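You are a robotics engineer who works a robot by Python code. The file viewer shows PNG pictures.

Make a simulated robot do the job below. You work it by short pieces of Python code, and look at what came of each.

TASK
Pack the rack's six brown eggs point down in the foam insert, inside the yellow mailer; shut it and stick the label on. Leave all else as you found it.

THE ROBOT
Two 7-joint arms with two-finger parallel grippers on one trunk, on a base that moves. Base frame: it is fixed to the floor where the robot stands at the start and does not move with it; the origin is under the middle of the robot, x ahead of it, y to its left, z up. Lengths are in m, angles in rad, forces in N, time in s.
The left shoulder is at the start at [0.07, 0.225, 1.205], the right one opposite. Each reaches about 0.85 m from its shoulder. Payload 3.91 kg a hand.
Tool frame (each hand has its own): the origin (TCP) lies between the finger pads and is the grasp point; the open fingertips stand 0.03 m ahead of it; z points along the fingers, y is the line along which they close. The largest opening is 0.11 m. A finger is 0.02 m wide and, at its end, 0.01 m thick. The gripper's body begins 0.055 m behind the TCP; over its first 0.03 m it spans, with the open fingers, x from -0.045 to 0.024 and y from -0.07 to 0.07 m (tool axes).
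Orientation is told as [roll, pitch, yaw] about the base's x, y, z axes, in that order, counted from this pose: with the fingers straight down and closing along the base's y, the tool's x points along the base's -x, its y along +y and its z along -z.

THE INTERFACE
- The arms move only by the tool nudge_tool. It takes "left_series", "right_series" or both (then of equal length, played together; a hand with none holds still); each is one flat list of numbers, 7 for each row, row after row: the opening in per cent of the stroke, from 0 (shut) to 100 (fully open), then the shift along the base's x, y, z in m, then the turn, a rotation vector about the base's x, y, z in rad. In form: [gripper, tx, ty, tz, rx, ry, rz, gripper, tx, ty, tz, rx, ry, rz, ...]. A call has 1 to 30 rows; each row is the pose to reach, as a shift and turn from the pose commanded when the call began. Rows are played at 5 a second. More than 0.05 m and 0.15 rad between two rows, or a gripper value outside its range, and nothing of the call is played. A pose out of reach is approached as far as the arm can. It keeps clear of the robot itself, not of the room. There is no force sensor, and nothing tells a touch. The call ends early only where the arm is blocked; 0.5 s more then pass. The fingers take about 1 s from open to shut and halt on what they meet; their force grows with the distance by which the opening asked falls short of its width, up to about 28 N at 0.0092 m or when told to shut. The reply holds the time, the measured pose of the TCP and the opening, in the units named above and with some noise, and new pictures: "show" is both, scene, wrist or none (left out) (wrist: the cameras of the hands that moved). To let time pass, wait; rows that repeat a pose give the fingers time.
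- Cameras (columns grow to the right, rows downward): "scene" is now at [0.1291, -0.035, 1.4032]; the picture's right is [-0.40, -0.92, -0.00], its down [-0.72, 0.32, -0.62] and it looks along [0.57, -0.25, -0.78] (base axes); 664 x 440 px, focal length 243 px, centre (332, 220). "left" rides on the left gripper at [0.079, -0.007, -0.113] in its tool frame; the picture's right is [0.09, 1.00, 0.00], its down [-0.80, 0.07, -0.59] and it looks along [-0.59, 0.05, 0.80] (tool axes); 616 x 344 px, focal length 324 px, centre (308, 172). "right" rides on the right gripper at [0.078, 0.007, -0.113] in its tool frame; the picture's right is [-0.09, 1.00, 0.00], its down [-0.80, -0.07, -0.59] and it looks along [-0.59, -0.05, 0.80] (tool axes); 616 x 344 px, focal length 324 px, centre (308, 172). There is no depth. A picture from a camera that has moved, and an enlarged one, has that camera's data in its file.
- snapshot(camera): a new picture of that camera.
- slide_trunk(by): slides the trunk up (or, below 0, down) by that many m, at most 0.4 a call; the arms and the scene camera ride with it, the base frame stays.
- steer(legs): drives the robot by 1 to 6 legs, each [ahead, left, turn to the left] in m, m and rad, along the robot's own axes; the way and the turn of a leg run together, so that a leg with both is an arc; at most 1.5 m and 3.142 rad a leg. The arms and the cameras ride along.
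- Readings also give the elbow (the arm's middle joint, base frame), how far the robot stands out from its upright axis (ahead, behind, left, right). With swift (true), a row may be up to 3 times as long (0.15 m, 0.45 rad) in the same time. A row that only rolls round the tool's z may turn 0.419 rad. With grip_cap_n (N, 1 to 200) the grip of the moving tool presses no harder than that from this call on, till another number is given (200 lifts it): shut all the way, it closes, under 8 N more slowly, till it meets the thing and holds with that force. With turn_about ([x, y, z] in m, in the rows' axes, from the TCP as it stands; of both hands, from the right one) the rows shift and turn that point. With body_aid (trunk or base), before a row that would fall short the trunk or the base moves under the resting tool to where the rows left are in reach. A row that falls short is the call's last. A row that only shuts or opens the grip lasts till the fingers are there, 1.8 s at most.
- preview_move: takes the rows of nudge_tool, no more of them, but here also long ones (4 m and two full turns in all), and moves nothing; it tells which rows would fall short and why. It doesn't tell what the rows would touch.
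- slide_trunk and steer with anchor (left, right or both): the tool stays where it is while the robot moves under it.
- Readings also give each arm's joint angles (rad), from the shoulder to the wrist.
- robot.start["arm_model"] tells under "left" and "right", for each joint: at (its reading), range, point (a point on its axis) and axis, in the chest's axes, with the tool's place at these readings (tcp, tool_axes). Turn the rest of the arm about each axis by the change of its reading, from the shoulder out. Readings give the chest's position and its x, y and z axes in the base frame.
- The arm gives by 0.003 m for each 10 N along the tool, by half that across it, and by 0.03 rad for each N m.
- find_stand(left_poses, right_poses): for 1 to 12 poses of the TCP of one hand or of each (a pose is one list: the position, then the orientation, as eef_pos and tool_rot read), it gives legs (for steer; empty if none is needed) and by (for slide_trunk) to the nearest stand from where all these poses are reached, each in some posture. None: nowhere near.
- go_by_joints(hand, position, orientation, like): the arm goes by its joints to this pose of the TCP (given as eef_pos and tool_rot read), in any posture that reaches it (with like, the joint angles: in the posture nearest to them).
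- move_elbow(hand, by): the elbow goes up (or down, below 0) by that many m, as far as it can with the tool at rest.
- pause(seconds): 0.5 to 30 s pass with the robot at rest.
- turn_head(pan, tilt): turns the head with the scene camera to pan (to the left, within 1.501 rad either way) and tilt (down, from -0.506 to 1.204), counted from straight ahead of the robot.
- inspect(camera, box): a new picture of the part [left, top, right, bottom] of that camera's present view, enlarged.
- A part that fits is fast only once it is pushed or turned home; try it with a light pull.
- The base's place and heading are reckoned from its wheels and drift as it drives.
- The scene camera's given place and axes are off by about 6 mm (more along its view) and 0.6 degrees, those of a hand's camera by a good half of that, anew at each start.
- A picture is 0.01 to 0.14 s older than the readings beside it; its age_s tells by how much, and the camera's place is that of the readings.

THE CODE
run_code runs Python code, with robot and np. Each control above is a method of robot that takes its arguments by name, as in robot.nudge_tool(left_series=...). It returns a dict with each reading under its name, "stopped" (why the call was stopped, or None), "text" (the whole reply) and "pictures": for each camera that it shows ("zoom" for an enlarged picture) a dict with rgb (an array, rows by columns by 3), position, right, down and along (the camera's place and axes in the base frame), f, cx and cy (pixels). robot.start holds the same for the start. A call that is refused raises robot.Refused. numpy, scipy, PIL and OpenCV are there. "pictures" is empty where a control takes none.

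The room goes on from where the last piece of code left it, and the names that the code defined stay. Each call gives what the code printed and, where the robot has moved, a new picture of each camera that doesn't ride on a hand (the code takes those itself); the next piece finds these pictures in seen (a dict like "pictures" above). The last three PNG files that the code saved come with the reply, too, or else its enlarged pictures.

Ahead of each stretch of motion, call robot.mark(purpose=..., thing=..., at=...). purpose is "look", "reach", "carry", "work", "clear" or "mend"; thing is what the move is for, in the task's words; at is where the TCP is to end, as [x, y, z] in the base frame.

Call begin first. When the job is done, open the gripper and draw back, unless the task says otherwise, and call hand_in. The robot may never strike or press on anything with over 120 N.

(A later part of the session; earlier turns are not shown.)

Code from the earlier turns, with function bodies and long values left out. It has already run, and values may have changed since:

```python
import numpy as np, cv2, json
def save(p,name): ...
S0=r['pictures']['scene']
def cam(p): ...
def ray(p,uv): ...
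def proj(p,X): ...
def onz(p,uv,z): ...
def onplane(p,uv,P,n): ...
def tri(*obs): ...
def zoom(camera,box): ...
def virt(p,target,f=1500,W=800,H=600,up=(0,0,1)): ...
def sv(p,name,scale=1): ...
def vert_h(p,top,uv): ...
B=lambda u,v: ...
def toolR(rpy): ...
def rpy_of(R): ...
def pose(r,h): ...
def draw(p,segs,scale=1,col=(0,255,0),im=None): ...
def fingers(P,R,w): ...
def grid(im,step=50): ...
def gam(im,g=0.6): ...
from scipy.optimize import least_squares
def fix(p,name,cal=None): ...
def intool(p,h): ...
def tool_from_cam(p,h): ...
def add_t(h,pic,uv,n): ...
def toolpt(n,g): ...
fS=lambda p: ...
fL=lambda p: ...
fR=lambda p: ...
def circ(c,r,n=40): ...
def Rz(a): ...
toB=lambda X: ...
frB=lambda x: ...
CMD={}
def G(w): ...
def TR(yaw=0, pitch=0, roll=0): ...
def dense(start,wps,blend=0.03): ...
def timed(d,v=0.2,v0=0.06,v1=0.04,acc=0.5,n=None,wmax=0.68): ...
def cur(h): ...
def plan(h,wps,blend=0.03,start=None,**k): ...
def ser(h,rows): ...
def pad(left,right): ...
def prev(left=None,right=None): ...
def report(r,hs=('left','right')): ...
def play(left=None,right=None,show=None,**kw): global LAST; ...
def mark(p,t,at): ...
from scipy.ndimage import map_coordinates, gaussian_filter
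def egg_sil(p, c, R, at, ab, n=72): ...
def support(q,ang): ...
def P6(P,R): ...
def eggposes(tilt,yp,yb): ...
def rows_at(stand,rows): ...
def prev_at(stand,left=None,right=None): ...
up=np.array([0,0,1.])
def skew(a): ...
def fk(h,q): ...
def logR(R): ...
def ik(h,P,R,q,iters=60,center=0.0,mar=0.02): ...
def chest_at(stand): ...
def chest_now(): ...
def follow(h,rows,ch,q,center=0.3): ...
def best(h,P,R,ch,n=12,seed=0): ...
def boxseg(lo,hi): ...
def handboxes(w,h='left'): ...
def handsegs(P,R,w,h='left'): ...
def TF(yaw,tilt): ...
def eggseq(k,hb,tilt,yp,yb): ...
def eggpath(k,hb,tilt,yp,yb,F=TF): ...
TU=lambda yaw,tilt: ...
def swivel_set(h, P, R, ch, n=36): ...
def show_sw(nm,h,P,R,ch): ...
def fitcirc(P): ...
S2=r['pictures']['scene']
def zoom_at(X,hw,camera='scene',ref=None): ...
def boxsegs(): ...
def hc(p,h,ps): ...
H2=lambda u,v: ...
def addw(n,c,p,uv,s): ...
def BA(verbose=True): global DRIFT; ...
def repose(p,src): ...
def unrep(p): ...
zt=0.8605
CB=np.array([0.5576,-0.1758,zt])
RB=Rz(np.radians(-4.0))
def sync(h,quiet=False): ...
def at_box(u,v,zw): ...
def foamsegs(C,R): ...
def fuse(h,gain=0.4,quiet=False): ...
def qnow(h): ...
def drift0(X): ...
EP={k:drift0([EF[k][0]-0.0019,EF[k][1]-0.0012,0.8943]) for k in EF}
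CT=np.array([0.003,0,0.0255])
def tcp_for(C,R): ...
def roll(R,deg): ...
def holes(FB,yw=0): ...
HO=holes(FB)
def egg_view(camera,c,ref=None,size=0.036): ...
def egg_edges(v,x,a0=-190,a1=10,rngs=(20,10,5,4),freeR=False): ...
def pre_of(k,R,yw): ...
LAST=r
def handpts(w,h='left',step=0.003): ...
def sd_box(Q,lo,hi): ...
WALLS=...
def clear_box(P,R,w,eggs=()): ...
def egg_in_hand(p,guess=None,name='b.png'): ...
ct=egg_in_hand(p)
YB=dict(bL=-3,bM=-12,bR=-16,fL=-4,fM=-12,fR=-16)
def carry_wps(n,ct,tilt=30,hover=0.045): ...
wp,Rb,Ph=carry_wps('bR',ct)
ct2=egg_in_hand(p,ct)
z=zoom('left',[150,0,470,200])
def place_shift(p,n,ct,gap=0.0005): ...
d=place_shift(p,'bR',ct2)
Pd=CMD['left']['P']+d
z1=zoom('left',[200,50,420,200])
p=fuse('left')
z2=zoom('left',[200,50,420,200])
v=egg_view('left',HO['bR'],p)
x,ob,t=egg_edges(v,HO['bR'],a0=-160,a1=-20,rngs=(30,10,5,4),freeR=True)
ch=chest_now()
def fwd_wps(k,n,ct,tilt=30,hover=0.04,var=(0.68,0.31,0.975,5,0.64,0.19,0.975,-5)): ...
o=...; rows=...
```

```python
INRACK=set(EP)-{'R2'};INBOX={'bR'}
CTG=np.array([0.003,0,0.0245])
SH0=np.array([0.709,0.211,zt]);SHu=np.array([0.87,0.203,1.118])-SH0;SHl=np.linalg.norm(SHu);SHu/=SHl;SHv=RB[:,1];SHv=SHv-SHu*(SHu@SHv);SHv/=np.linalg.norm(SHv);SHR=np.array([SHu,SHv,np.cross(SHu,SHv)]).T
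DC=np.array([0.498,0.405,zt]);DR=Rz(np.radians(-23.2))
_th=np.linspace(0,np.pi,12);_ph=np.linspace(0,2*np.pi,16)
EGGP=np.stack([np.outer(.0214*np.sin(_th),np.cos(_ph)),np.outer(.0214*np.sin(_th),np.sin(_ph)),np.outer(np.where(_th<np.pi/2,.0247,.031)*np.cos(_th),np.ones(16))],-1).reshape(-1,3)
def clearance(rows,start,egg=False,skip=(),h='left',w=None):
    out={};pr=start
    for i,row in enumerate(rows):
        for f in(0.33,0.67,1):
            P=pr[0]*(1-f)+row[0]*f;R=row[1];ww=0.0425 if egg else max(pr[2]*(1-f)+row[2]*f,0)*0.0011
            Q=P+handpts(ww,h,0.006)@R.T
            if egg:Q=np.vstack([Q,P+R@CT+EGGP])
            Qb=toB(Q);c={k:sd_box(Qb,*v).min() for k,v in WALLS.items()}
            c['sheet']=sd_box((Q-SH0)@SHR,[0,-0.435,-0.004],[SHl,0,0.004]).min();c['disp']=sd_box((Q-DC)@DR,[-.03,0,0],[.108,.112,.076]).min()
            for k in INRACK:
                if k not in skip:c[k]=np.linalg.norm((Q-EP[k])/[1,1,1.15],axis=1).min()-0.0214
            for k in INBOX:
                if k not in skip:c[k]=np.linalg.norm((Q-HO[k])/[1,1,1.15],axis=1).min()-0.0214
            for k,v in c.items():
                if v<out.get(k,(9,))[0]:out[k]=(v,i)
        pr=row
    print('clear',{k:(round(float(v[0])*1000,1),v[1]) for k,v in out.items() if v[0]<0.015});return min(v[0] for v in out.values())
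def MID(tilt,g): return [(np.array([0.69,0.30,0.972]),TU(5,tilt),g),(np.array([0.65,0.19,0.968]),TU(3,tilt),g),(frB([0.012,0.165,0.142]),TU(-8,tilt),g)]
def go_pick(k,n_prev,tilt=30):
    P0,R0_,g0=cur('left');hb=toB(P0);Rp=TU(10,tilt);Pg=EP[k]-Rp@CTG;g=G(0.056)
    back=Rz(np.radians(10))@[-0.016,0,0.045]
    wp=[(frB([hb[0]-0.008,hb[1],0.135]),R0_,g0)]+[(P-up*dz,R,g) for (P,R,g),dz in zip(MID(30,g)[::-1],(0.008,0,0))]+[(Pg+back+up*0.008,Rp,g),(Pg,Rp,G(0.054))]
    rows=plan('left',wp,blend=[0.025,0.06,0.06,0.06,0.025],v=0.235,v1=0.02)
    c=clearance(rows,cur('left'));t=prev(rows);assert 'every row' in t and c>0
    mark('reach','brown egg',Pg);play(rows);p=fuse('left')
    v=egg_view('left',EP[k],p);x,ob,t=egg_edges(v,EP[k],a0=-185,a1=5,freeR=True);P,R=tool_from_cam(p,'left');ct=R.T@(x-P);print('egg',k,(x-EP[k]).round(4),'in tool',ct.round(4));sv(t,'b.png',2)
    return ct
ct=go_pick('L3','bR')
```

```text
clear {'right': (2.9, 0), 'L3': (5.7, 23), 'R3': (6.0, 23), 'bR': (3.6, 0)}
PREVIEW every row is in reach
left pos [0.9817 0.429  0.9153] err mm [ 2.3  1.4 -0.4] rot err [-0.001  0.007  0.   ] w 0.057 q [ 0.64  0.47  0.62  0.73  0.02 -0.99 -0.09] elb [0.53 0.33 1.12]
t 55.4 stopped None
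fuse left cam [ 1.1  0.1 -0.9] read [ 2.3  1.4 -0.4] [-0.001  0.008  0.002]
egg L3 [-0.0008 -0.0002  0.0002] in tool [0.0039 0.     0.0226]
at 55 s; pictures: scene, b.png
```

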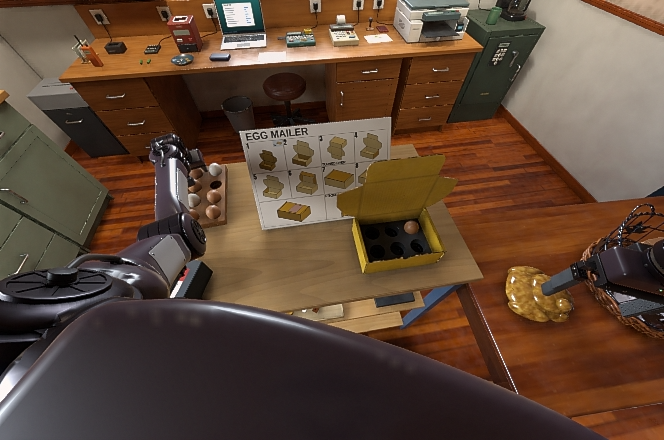

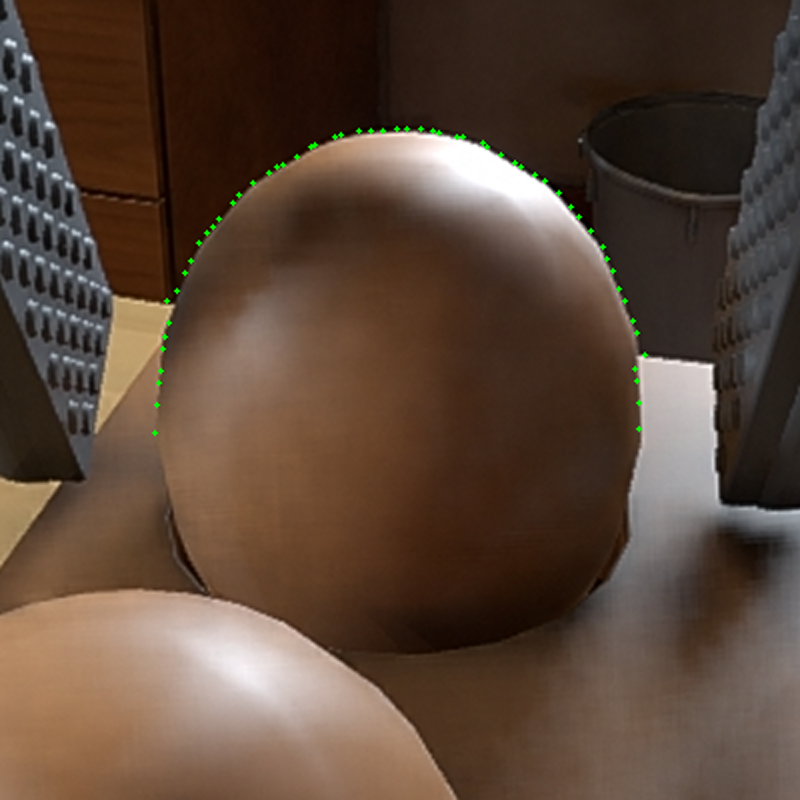

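```python
def grip_carry(k,n,ct,tilt=30):
    P0,Rp,g0=cur('left');d=Rp@(ct-CTG);rows=[]
    if np.linalg.norm(d)>0.0015: P0=P0+d*0.8;rows.append((P0,Rp,G(0.05)))
    rows.append((P0,Rp,0));r=play(rows,grip_cap_n=8)
    assert 0.040<r['left_gripper_width']<0.044
    Rb=TU(YB[n],tilt);Ph=HO[n]+up*0.04-Rb@CT;hb=toB(Ph);INRACK.discard(k)
    wp=[(P0+up*0.07,Rp,0)]
    if P0[0]>0.83: wp.append((np.array([0.775,0.345+(P0[1]-0.345)*0.35,0.987]),TU(8,tilt),0))
    wp+=MID(tilt,0)+[(frB([hb[0]-0.006,hb[1],0.142]),Rb,0),(Ph,Rb,0)]
    rows=plan('left',wp,blend=[0.035]+[0.05]*(len(wp)-3)+[0.024],v=0.22,v0=0.03,acc=0.4,v1=0.04)
    c=clearance(rows,cur('left'),egg=True);t=prev(rows);assert 'every row' in t and c>0
    mark('carry','brown egg',Ph);play(rows);p=fuse('left');ct=egg_in_hand(p,CT)
    z=zoom('left',[150,0,470,200]);sv(draw(fL(z),[circ(c,0.0222) for c in HO.values()]+boxsegs(),scale=2,im=cv2.resize(gam(z['rgb'],0.5),None,fx=2,fy=2)),'a.png')
    return p,ct
def set_egg(p,n,ct):
    Rb=CMD['left']['R'];d=place_shift(p,n,ct);Pd=CMD['left']['P']+d
    mark('carry','brown egg',Pd)
    rows=plan('left',[(CMD['left']['P']+d*[1,1,0.4],Rb,0),(Pd,Rb,0)],v=0.07,v0=0.04,v1=0.015)
    play(rows);mark('clear','brown egg',Pd)
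    play([(Pd,Rb,G(0.048))]);p=fuse('left');INBOX.add(n)
    v=egg_view('left',HO[n],p);x,ob,t=egg_edges(v,HO[n],a0=-160,a1=-20,rngs=(20,10,5,4),freeR=True);print('egg rel hole',(x-HO[n]).round(4));sv(gam(t),'c.png',1.5)
p,ct=grip_carry('L3','bM',ct)
```

```text
left pos [0.9786 0.4252 0.9161] err mm [-0.1 -2.4 -0.3] rot err [-0.003 -0.006  0.003] w 0.0422 q [ 0.63  0.46  0.62  0.76  0.02 -0.99 -0.09] elb [0.53 0.33 1.12]
t 58.2 stopped None
clear {'left': (12.6, 18), 'R3': (13.3, 0), 'R0': (12.2, 7)}
PREVIEW every row is in reach
left pos [ 0.5842 -0.1761  0.9588] err mm [ 1.5  0.  -1.3] rot err [ 0.001 -0.006  0.004] w 0.0422 q [ 0.58  0.05 -1.03  1.47  0.16 -1.6   1.14] elb [0.47 0.2  1.08]
t 64.2 stopped None
fuse left cam [ 1.7 -0.1 -2.7] read [ 1.5  0.  -1.3] [ 0.001 -0.005  0.004]
egg in hand [0.0039 0.0001 0.0233]
at 64 s; pictures: scene, b.png, a.png
```

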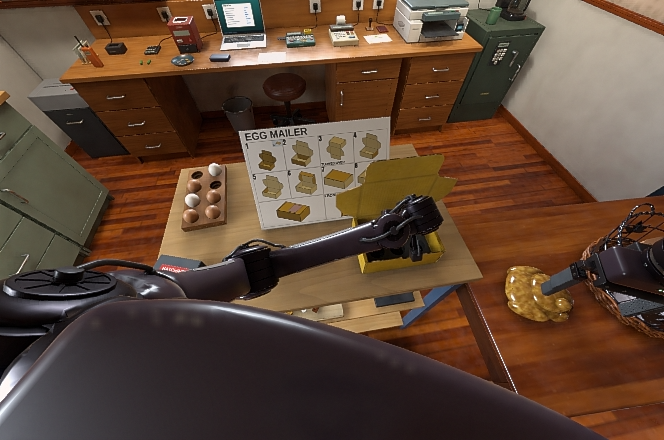

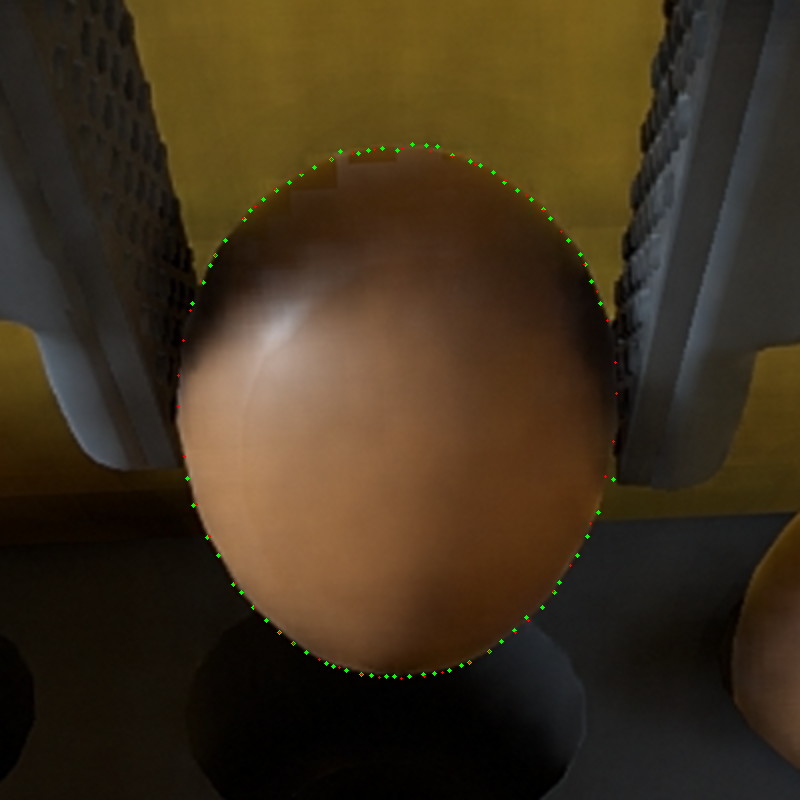

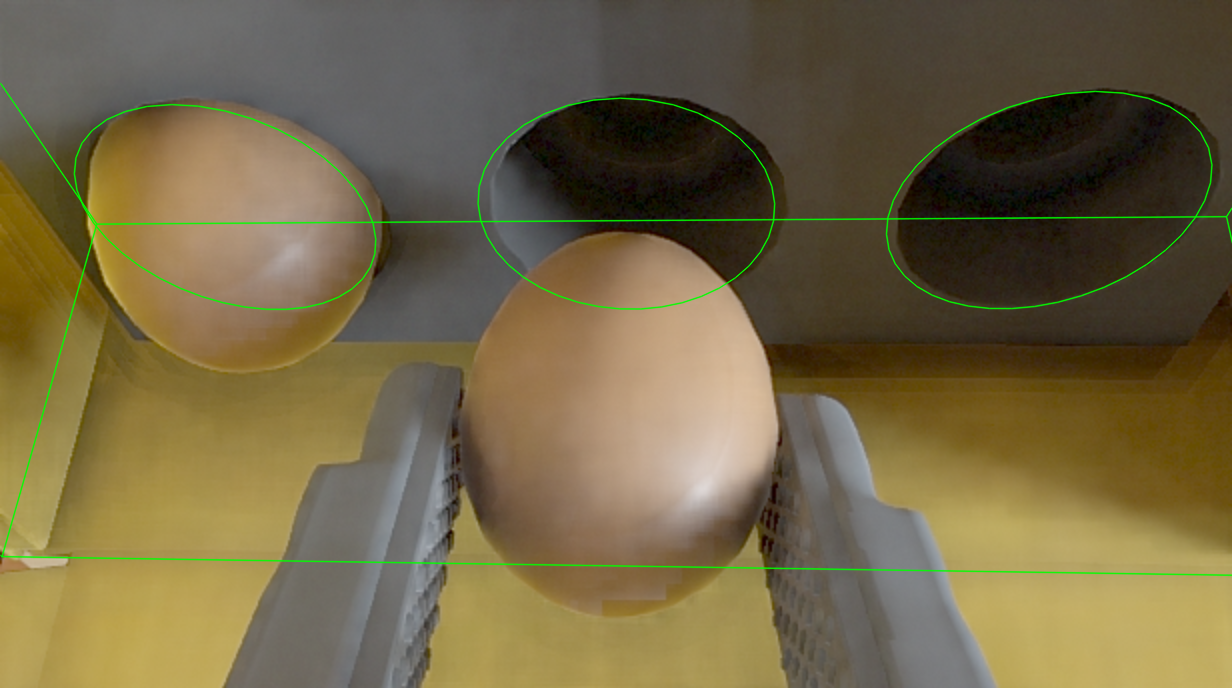

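```python
def fit_holes(n,ct,p):
    z=fL(zoom('left',[110,0,510,223]));im=gaussian_filter(np.log(z['rgb'].astype(float)+8),(1,1,0))
    P,R=tool_from_cam(p,'left');hull=cv2.convexHull(egg_sil(z,P+R@ct,.0235,.027,.033).astype(np.float32))
    X=[];N=[]
    for m in HO:
        if m in INBOX:continue
        a=np.linspace(0,2*np.pi,60,endpoint=False);e=np.stack([np.cos(a),np.sin(a),0*a],1);X.append(HO[m]+0.0221*e);N.append(np.cross([0,0,1],e))
    X=np.vstack(X);N=np.vstack(N);q=proj(z,X);o=np.array(z['position']);Xb=toB(X);ob=toB(o)
    f=(-0.075-ob[0])/(Xb[:,0]-ob[0]);hid=(f>0)&(ob[2]+f*(Xb[:,2]-ob[2])<0.078)
    ok=(q[:,0]>12)&(q[:,0]<604)&(q[:,1]>12)&(q[:,1]<330)&np.array([cv2.pointPolygonTest(hull,tuple(map(float,u)),False)<0 for u in q])&~hid
    X=X[ok];N=N[ok];d=np.zeros(3)
    for rng in(10,5,3):
        q=proj(z,X+d);tg=proj(z,X+d+N*1e-4)-q;tg/=np.linalg.norm(tg,axis=1)[:,None];nn=np.stack([tg[:,1],-tg[:,0]],1)
        t=np.arange(-rng,rng+.1,.25);Pp=q[:,None]+nn[:,None]*t[None,:,None]
        pr=np.stack([map_coordinates(im[...,j],[Pp[...,1]-.5,Pp[...,0]-.5],order=1) for j in range(3)],-1)
        gr=np.linalg.norm(np.gradient(pr,axis=1),axis=-1);ep=q+nn*t[gr.argmax(1)][:,None]
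        d=least_squares(lambda y:np.r_[((proj(z,X+y)-ep)*nn).sum(1)/0.7,y[2]/0.001],d,x_scale=.001,loss='cauchy').x
    t=draw(z,[circ(c+d,0.0222) for c in HO.values()],scale=2,im=cv2.resize(gam(z['rgb'],0.5),None,fx=2,fy=2))
    for e in ep: cv2.circle(t,(int(2*e[0]),int(2*e[1])),2,(255,0,0),-1)
    sv(t,'a.png');print('holes off',d.round(4),len(X));return d
def place_shift(p,n,ct,gap=0.0005):
    dh=fit_holes(n,ct,p);assert np.linalg.norm(dh)<0.005
    P,R=tool_from_cam(p,'left');E=P+R@ct
    low=min((P+R@np.array([0.0096,s*0.027,0.0296]))[2] for s in(-1,1))
    d=HO[n]+dh-E;d[2]=HO[n][2]+dh[2]+gap-low;print('shift',d.round(4),'egg above top',round(E[2]+d[2]-HO[n][2]-dh[2],4));return d
d=place_shift(p,'bM',ct)
```

```text
holes off [ 0.001   0.0017 -0.0014] 101
shift [ 0.001   0.0012 -0.0314] egg above top 0.0088
at 64 s; pictures: a.png
```

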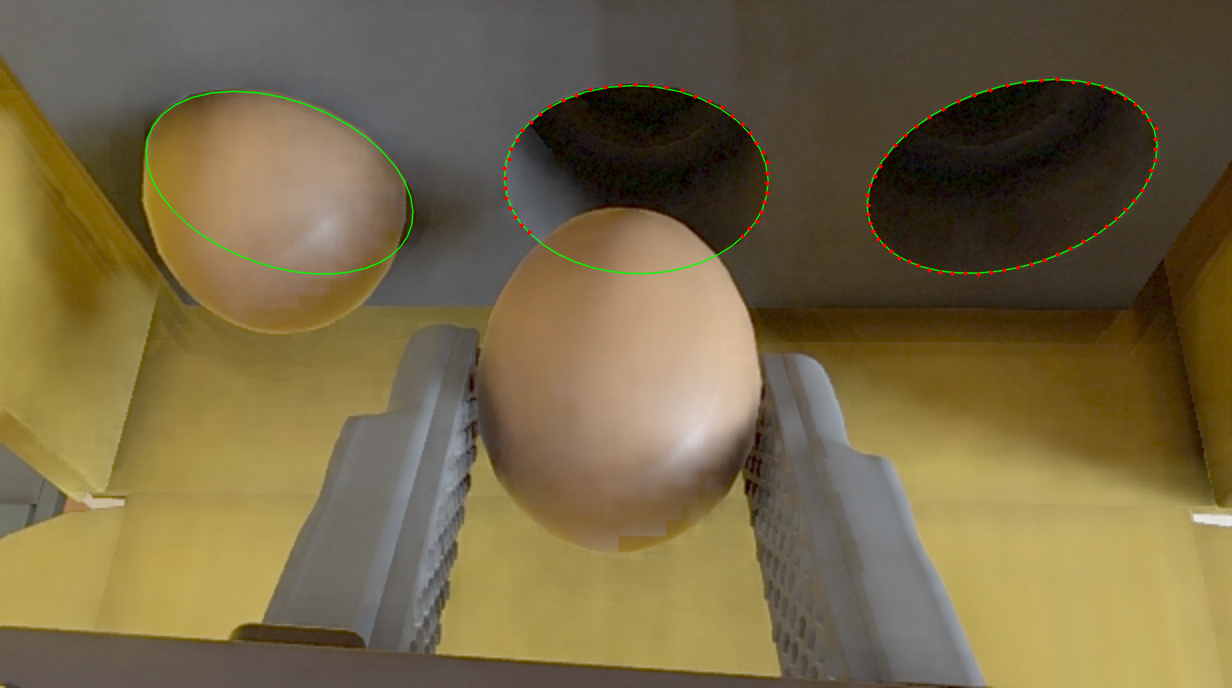

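```python
set_egg(p,'bM',ct)
ct=go_pick('L2','bM')
```

```text
holes off [ 0.0011  0.0017 -0.0015] 101
shift [ 0.001   0.0012 -0.0314] egg above top 0.0088
left pos [ 0.5839 -0.1748  0.9272] err mm [-0.5  0.1 -0.6] rot err [ 0.    -0.004  0.003] w 0.0422 q [ 0.56  0.06 -1.06  1.41  0.18 -1.52  1.16] elb [0.46 0.21 1.08]
t 65.1 stopped None
left pos [ 0.584  -0.1741  0.9284] err mm [-0.4  0.8  0.6] rot err [ 0.    -0.004  0.003] w 0.0484 q [ 0.56  0.06 -1.06  1.41  0.18 -1.52  1.16] elb [0.46 0.2  1.08]
t 65.9 stopped None
fuse left cam [ 0.6  0.2 -0.5] read [-0.4  0.8  0.6] [ 0.001 -0.004  0.002]
egg rel hole [ 0.0018  0.0016 -0.0005]
clear {'L2': (5.7, 20), 'bM': (2.0, 0), 'bR': (8.9, 0)}
PREVIEW every row is in reach
left pos [0.9112 0.4262 0.9155] err mm [-1.7 -1.  -0.2] rot err [-0.002 -0.001  0.001] w 0.0562 q [ 0.38  0.29  0.75  1.2   0.01 -1.14 -0.11] elb [0.47 0.32 1.07]
t 71.8 stopped None
fuse left cam [-0.9 -2.3  1.1] read [-1.7 -1.  -0.2] [-0.001  0.     0.001]
egg L2 [ 0.0007 -0.0006  0.0013] in tool [0.0012 0.0014 0.0253]
at 72 s; pictures: scene, a.png, c.png, b.png
```

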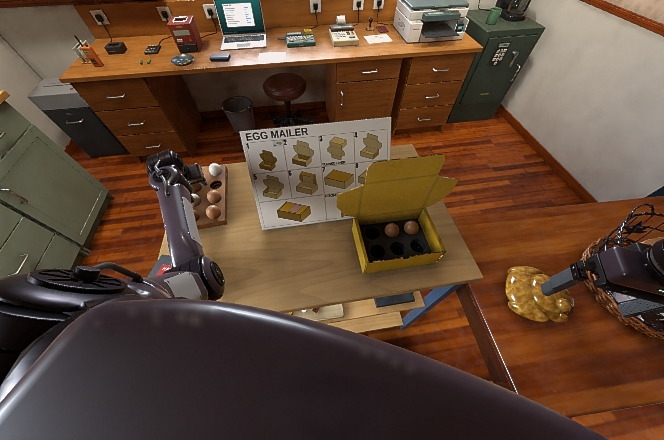

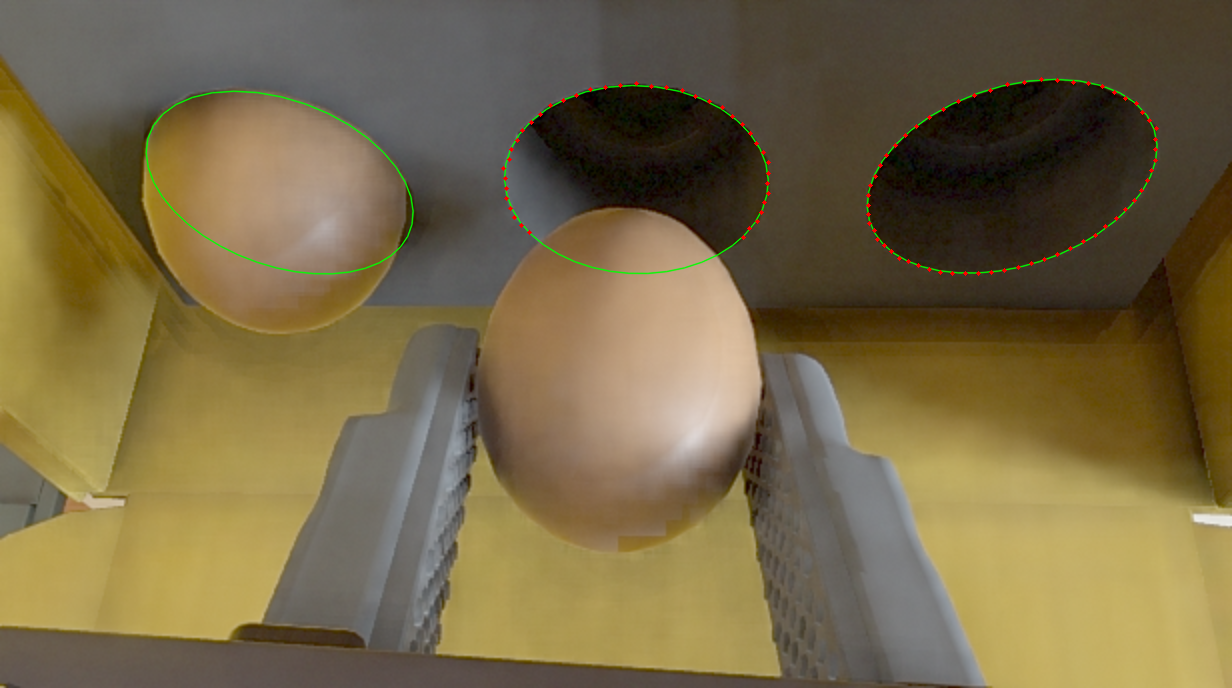

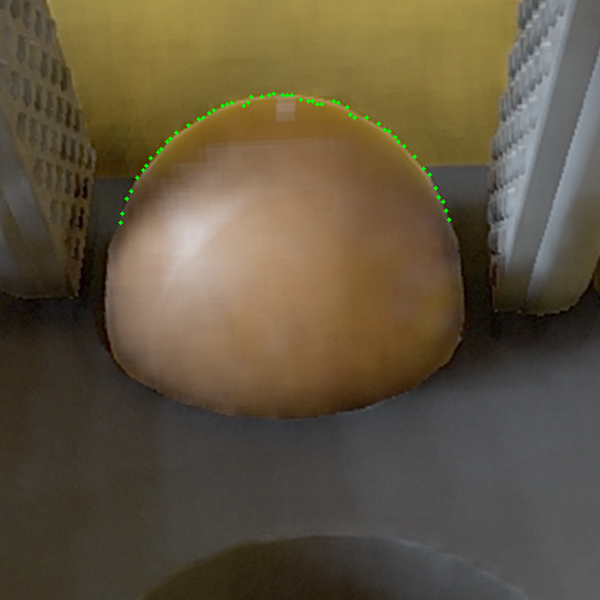

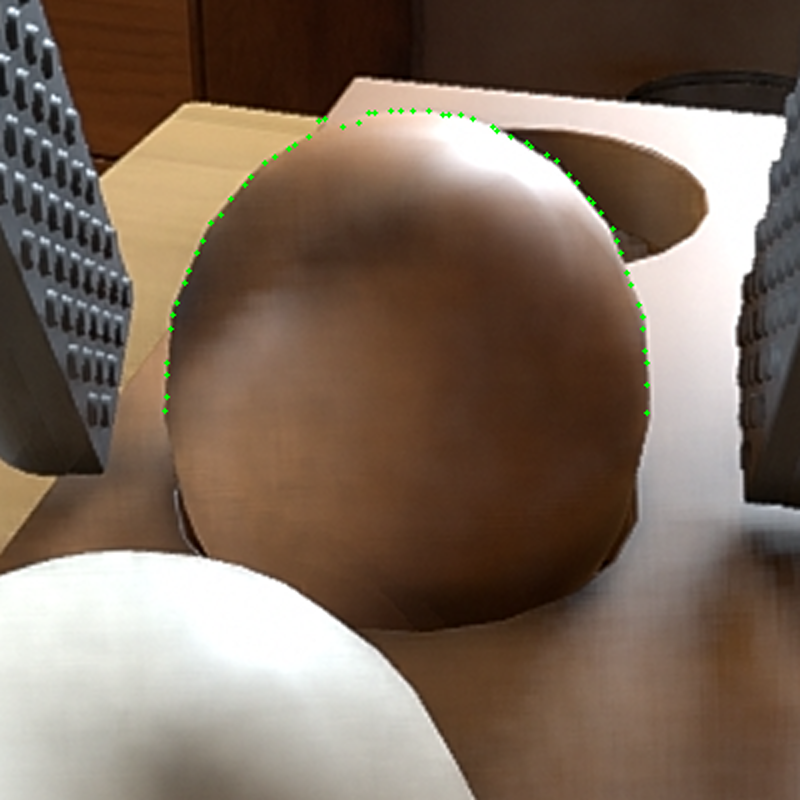

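```python
for k in HO: HO[k]=HO[k]+[0.0005,0.0008,-0.0003]
CTG=np.array([0.003,0,0.025])
p,ct=grip_carry('L2','bL',ct)
d=place_shift(p,'bL',ct)
```

```text
left pos [0.913  0.426  0.9165] err mm [-0.6 -1.8  0. ] rot err [0.    0.004 0.002] w 0.0421 q [ 0.39  0.3   0.74  1.18  0.01 -1.14 -0.11] elb [0.47 0.32 1.07]
t 73.3 stopped None
clear {'left': (10.1, 20), 'R0': (12.6, 5)}
PREVIEW every row is in reach
left pos [ 0.5871 -0.1146  0.9605] err mm [-0.1  1.3  0.7] rot err [-0.002 -0.    -0.003] w 0.0421 q [ 0.52  0.2  -1.04  1.66  0.2  -1.7   1.25] elb [0.47 0.25 1.07]
t 78.7 stopped None
fuse left cam [ 0.  -0.7  1.3] read [-0.1  1.3  0.7] [-0.001  0.    -0.004]
egg in hand [0.0035 0.0001 0.0245]
holes off [ 0.0003 -0.0001  0.0004] 42
shift [ 0.0013  0.0005 -0.0336] egg above top 0.008
at 79 s; pictures: scene, b.png, a.png
```

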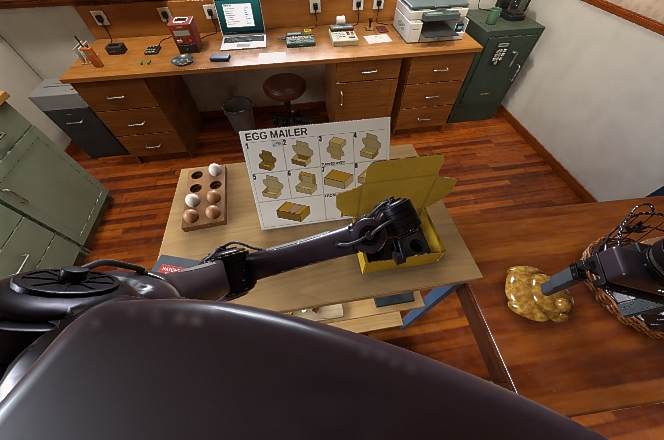

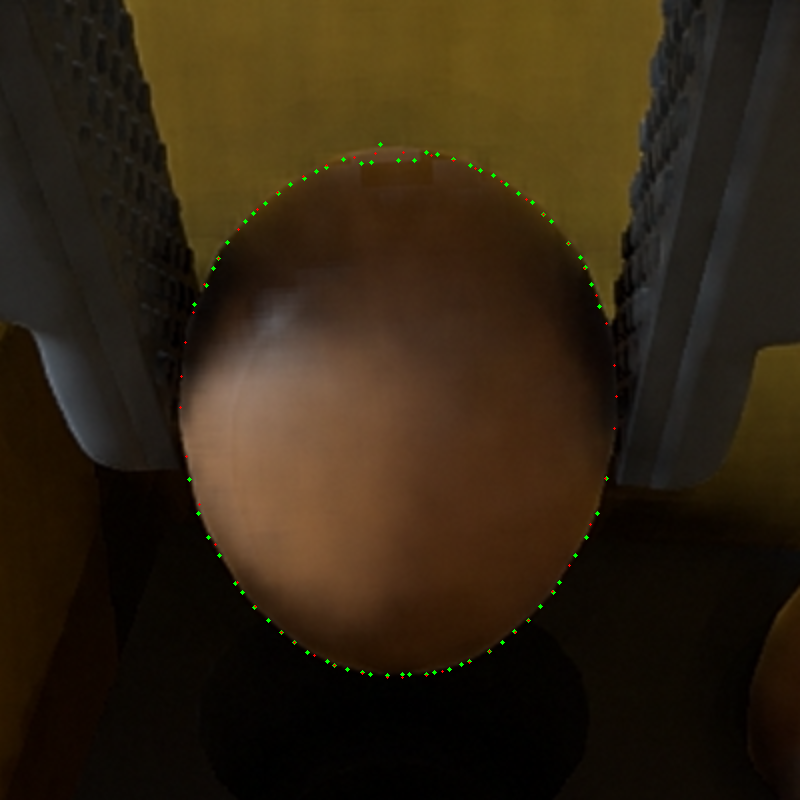

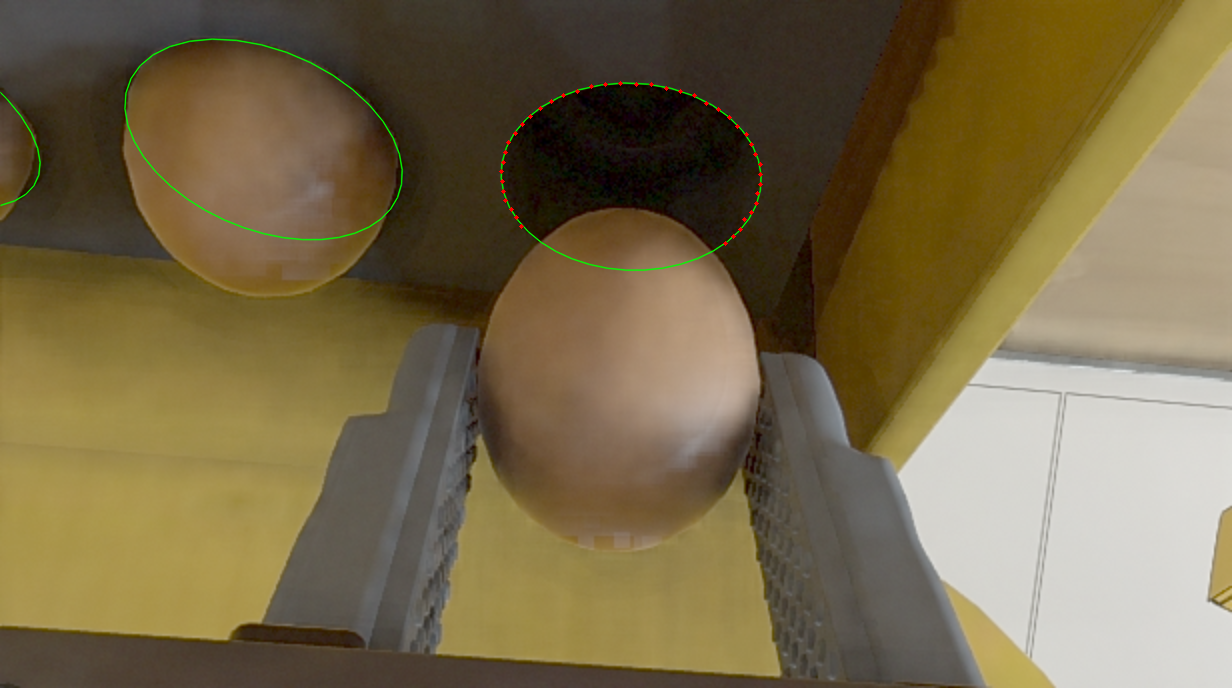

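```python
CB=CB+[0.0003,0.001,0]
set_egg(p,'bL',ct)
ct=go_pick('R1','bL')
```

```text
holes off [ 0.0004 -0.0001  0.0003] 42
shift [ 0.0014  0.0005 -0.0337] egg above top 0.008
left pos [ 0.5892 -0.1141  0.9266] err mm [0.6 1.2 0.1] rot err [-0.004 -0.002 -0.003] w 0.0421 q [ 0.5   0.2  -1.07  1.59  0.21 -1.62  1.27] elb [0.47 0.25 1.07]
t 79.7 stopped None
left pos [ 0.589  -0.1146  0.9265] err mm [ 0.4  0.7 -0. ] rot err [-0.004 -0.004 -0.003] w 0.0482 q [ 0.51  0.2  -1.07  1.59  0.21 -1.62  1.27] elb [0.47 0.25 1.07]
t 80.5 stopped None
fuse left cam [-0.2 -1.2  1.3] read [ 0.4  0.7 -0. ] [-0.003 -0.004 -0.003]
egg rel hole [0.0024 0.0008 0.0004]
clear {'left': (2.0, 0), 'L1': (9.2, 17), 'R1': (5.7, 17), 'bL': (3.1, 0), 'bM': (6.8, 0)}
PREVIEW every row is in reach
left pos [0.8459 0.3579 0.915 ] err mm [-0.6 -0.5 -1.2] rot err [-0.004  0.002 -0.003] w 0.0554 q [ 0.16  0.14  0.62  1.54  0.04 -1.23  0.03] elb [0.4  0.3  1.04]
t 85.3 stopped None
fuse left cam [-0.2 -0.9 -0. ] read [-0.6 -0.5 -1.2] [-0.003  0.002 -0.001]
egg R1 [ 0.0011 -0.0004  0.0012] in tool [0.0011 0.0003 0.0246]
at 85 s; pictures: scene, a.png, c.png, b.png
```

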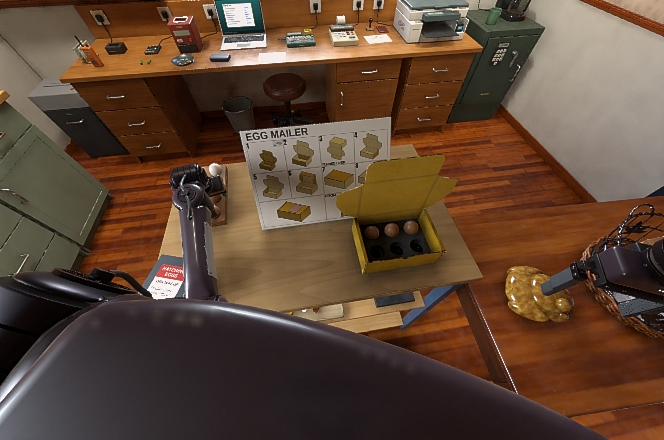

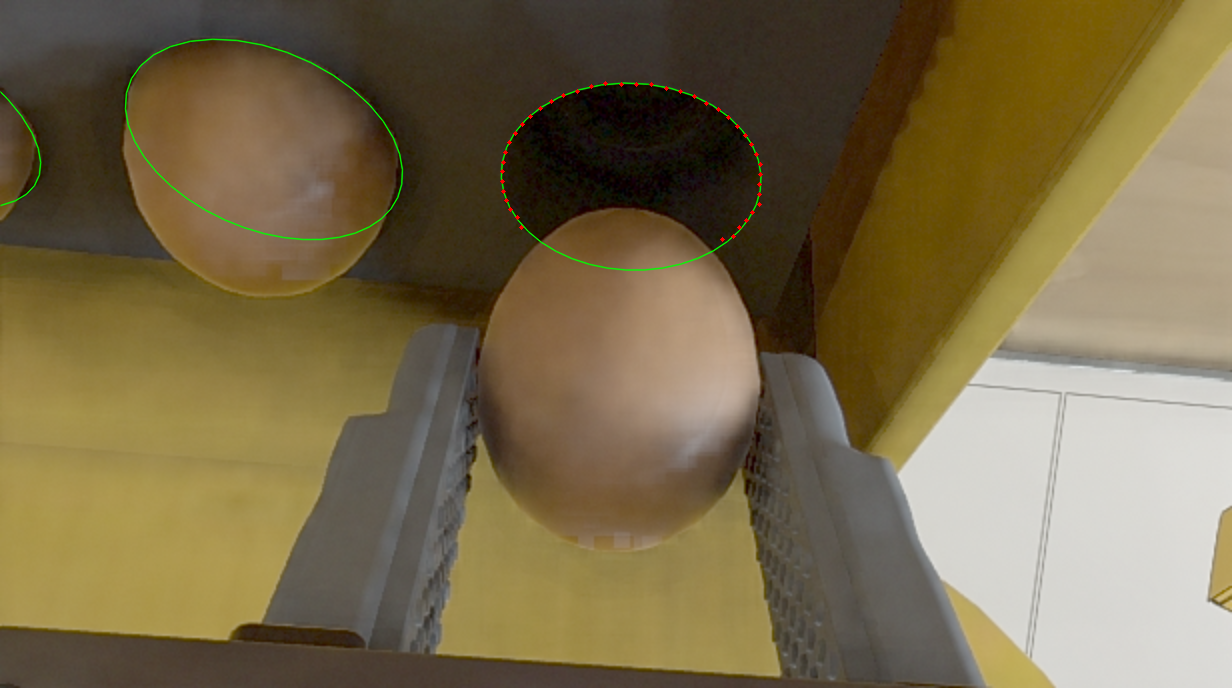

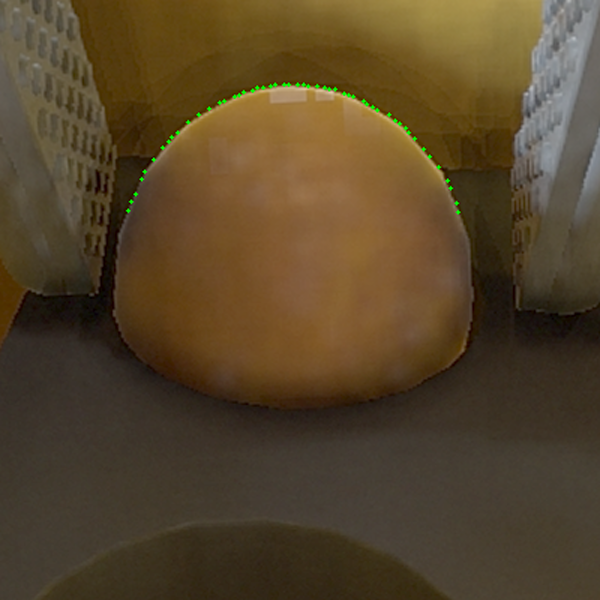

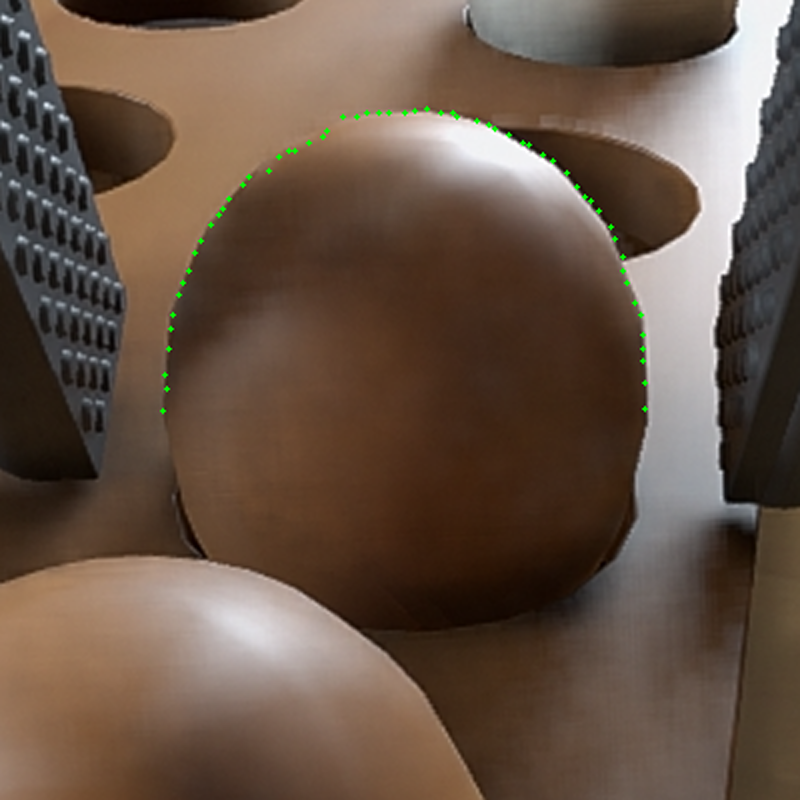

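```python
HOV=0.055
def grip_carry(k,n,ct,tilt=30):
    P0,Rp,g0=cur('left');d=Rp@(ct-CTG);rows=[]
    if np.linalg.norm(d)>0.0025: P0=P0+d*0.8;rows.append((P0,Rp,G(0.05)))
    rows.append((P0,Rp,0));r=play(rows,grip_cap_n=8)
    assert 0.040<r['left_gripper_width']<0.044
    Rb=TU(YB[n],tilt);Ph=HO[n]+up*HOV-Rb@CT;hb=toB(Ph);INRACK.discard(k)
    wp=[(P0+up*0.07,Rp,0)]
    if P0[0]>0.83: wp.append((np.array([0.775,0.345+(P0[1]-0.345)*0.35,0.99]),TU(8,tilt),0))
    m=MID(tilt,0);m[-1]=(frB([-0.005,0.17,0.143]),TU(-8,tilt),0)
    wp+=m+[(frB([hb[0]+0.002,hb[1],0.143]),Rb,0),(Ph,Rb,0)]
    rows=plan('left',wp,blend=[0.035]+[0.05]*(len(wp)-3)+[0.024],v=0.22,v0=0.03,acc=0.4,v1=0.04)
    c=clearance(rows,cur('left'),egg=True);t=prev(rows);assert 'every row' in t and c>0
    mark('carry','brown egg',Ph);play(rows);p=fuse('left');ct=egg_in_hand(p,CT)
    return p,ct
p,ct=grip_carry('R1','fR',ct)
d=place_shift(p,'fR',ct)
```

```text
left pos [0.8456 0.3582 0.9153] err mm [-0.8  0.1 -0.7] rot err [0.002 0.005 0.001] w 0.0423 q [ 0.16  0.14  0.61  1.54  0.05 -1.23  0.03] elb [0.39 0.31 1.04]
t 86.6 stopped None
clear {'left': (13.4, 15), 'right': (14.9, 21)}
PREVIEW every row is in reach
left pos [ 0.518  -0.2321  0.9752] err mm [-0.  -0.7  0.4] rot err [ 0.005 -0.002  0.001] w 0.0423 q [ 0.64 -0.12 -1.12  1.37  0.1  -1.64  1.23] elb [0.45 0.15 1.09]
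t 92.2 stopped None
fuse left cam [-0.2 -1.7 -0.6] read [-0.  -0.7  0.4] [ 0.005 -0.002  0.001]
egg in hand [0.002  0.     0.0246]
holes off [-0.0007  0.0011 -0.0001] 74
shift [-0.0009  0.0028 -0.047 ] egg above top 0.0088
at 92 s; pictures: scene, b.png, a.png
```

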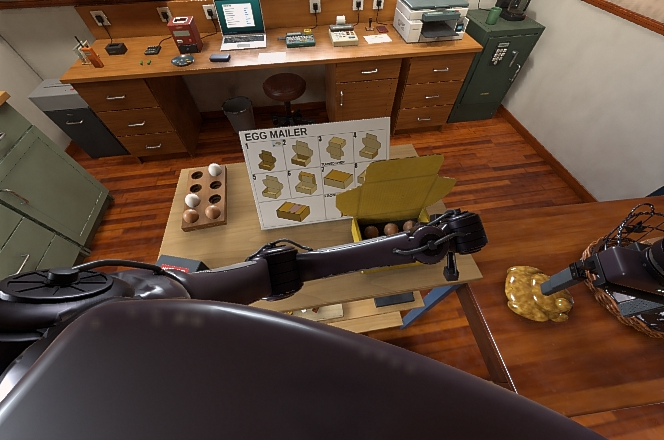

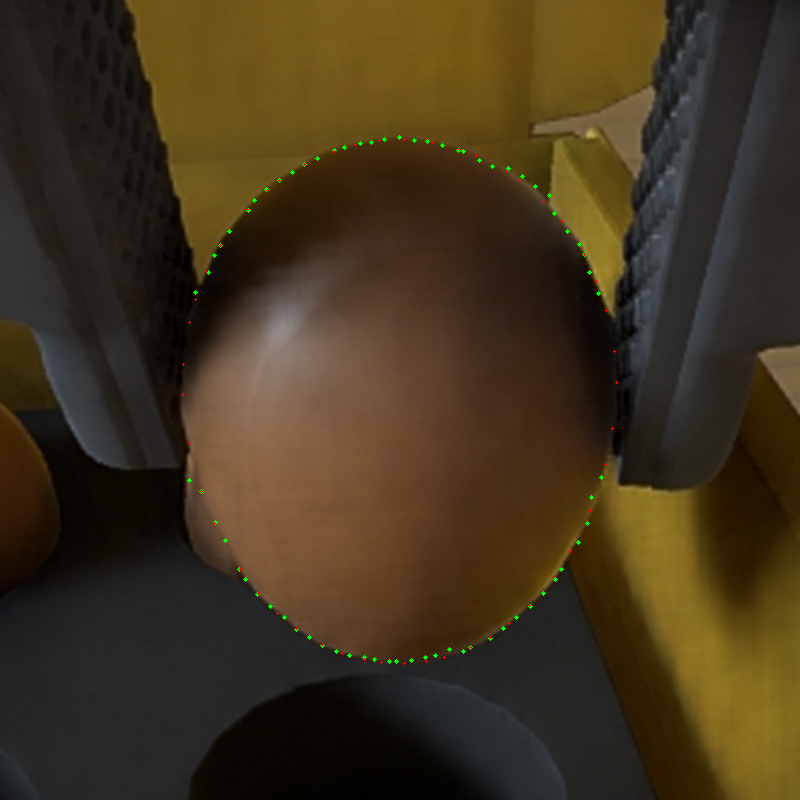

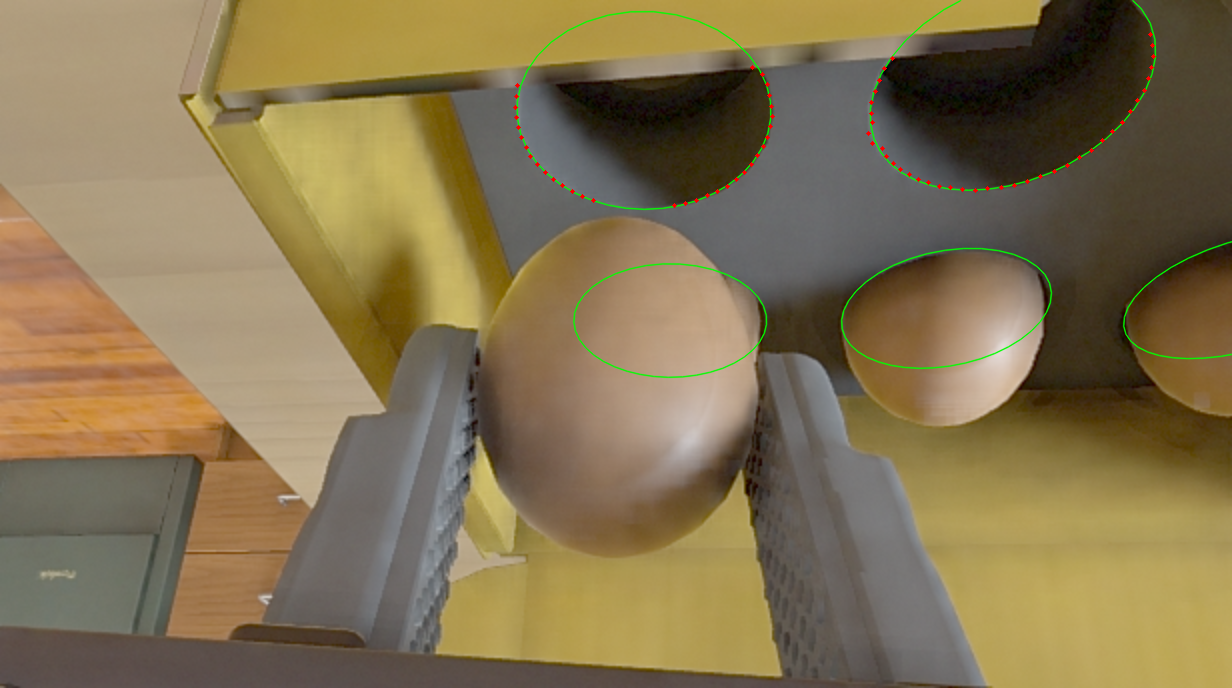

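```python
for k in EP: EP[k]=EP[k]+[0.0007,-0.0003,0.0008]
set_egg(p,'fR',ct)
ct=go_pick('L0','fR')
```

```text
holes off [-0.0005  0.0011 -0.0003] 74
shift [-0.0007  0.0028 -0.0472] egg above top 0.0088
left pos [ 0.5177 -0.2288  0.9273] err mm [ 0.4  0.3 -0.2] rot err [-0.001 -0.001 -0.   ] w 0.0424 q [ 0.6  -0.1  -1.17  1.28  0.13 -1.53  1.26] elb [0.44 0.16 1.08]
t 93.5 stopped None
left pos [ 0.5174 -0.229   0.9273] err mm [ 0.1  0.1 -0.2] rot err [-0.001 -0.003 -0.   ] w 0.0483 q [ 0.61 -0.1  -1.18  1.29  0.13 -1.53  1.26] elb [0.44 0.16 1.08]
t 94.2 stopped None
fuse left cam [-0.7 -0.9  1.3] read [ 0.1  0.1 -0.2] [-0.001 -0.003  0.001]
egg rel hole [ 0.0036 -0.0005 -0.0005]
clear {'front': (12.7, 0), 'right': (4.7, 0), 'L0': (5.7, 19), 'R0': (6.2, 19), 'fR': (2.7, 0)}
PREVIEW every row is in reach
left pos [0.7801 0.4276 0.9161] err mm [-0.2  1.4 -0.9] rot err [-0.002  0.002  0.001] w 0.0562 q [ 0.11 -0.04  0.92  1.74 -0.04 -1.27 -0.2 ] elb [0.36 0.27 1.03]
t 99.0 stopped None
fuse left cam [-0.3  0.8  1.2] read [-0.2  1.4 -0.9] [-0.001  0.003  0.002]
egg L0 [ 0.0002 -0.0002  0.0004] in tool [ 0.003  -0.0011  0.0259]
at 99 s; pictures: scene, a.png, c.png, b.png
```

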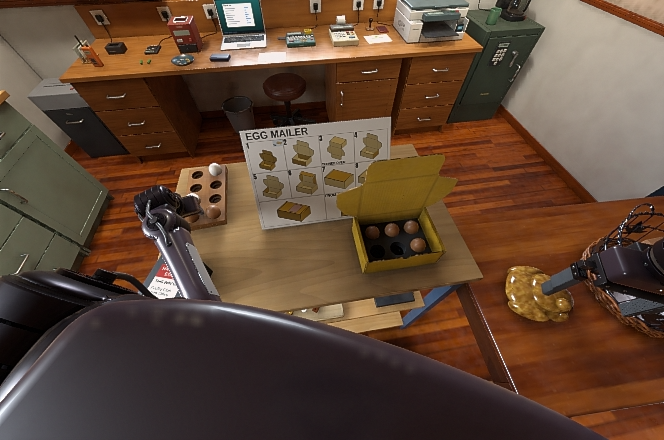

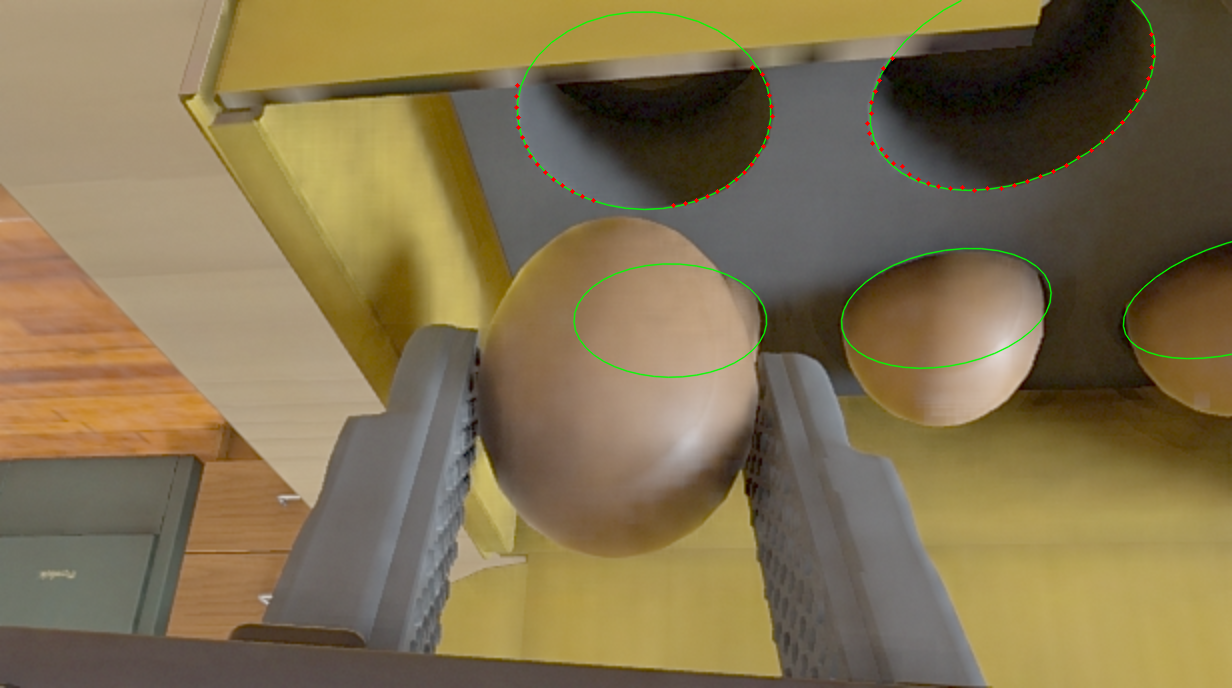

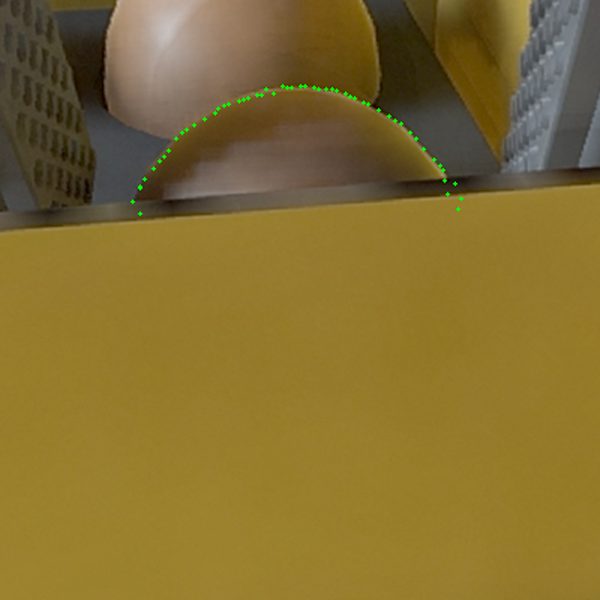

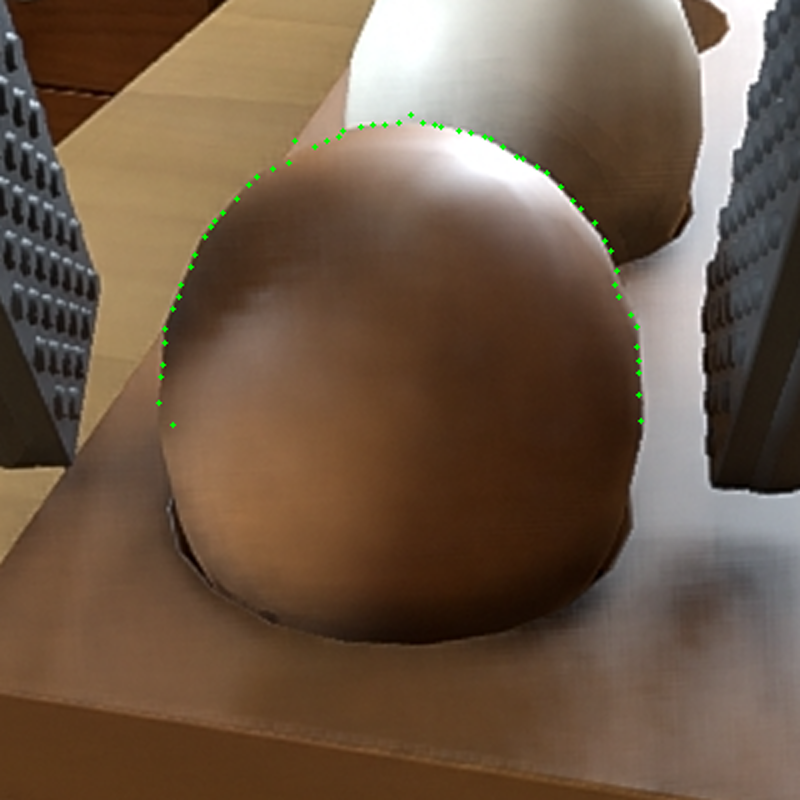

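```python
p,ct=grip_carry('L0','fM',ct+[0,0,0.0014])
d=place_shift(p,'fM',ct)
```

```text
left pos [0.7809 0.4274 0.9151] err mm [-0.4  1.5 -0.4] rot err [-0.004  0.001  0.002] w 0.0423 q [ 0.12 -0.04  0.93  1.73 -0.04 -1.26 -0.2 ] elb [0.36 0.27 1.03]
t 101.6 stopped None
clear {'left': (13.4, 14), 'R0': (11.9, 0)}
PREVIEW every row is in reach
left pos [ 0.5226 -0.1685  0.975 ] err mm [0.5 2.6 0.2] rot err [0.    0.001 0.001] w 0.0423 q [ 0.57  0.06 -1.13  1.61  0.13 -1.72  1.28] elb [0.46 0.21 1.08]
t 106.6 stopped None
fuse left cam [ 2.  -0.  -0.2] read [0.5 2.6 0.2] [0.001 0.002 0.001]
egg in hand [0.004  0.0001 0.0231]
holes off [ 0.0007 -0.0006 -0.0004] 77
shift [ 0.0007 -0.0012 -0.0478] egg above top 0.009
at 107 s; pictures: scene, b.png, a.png
```

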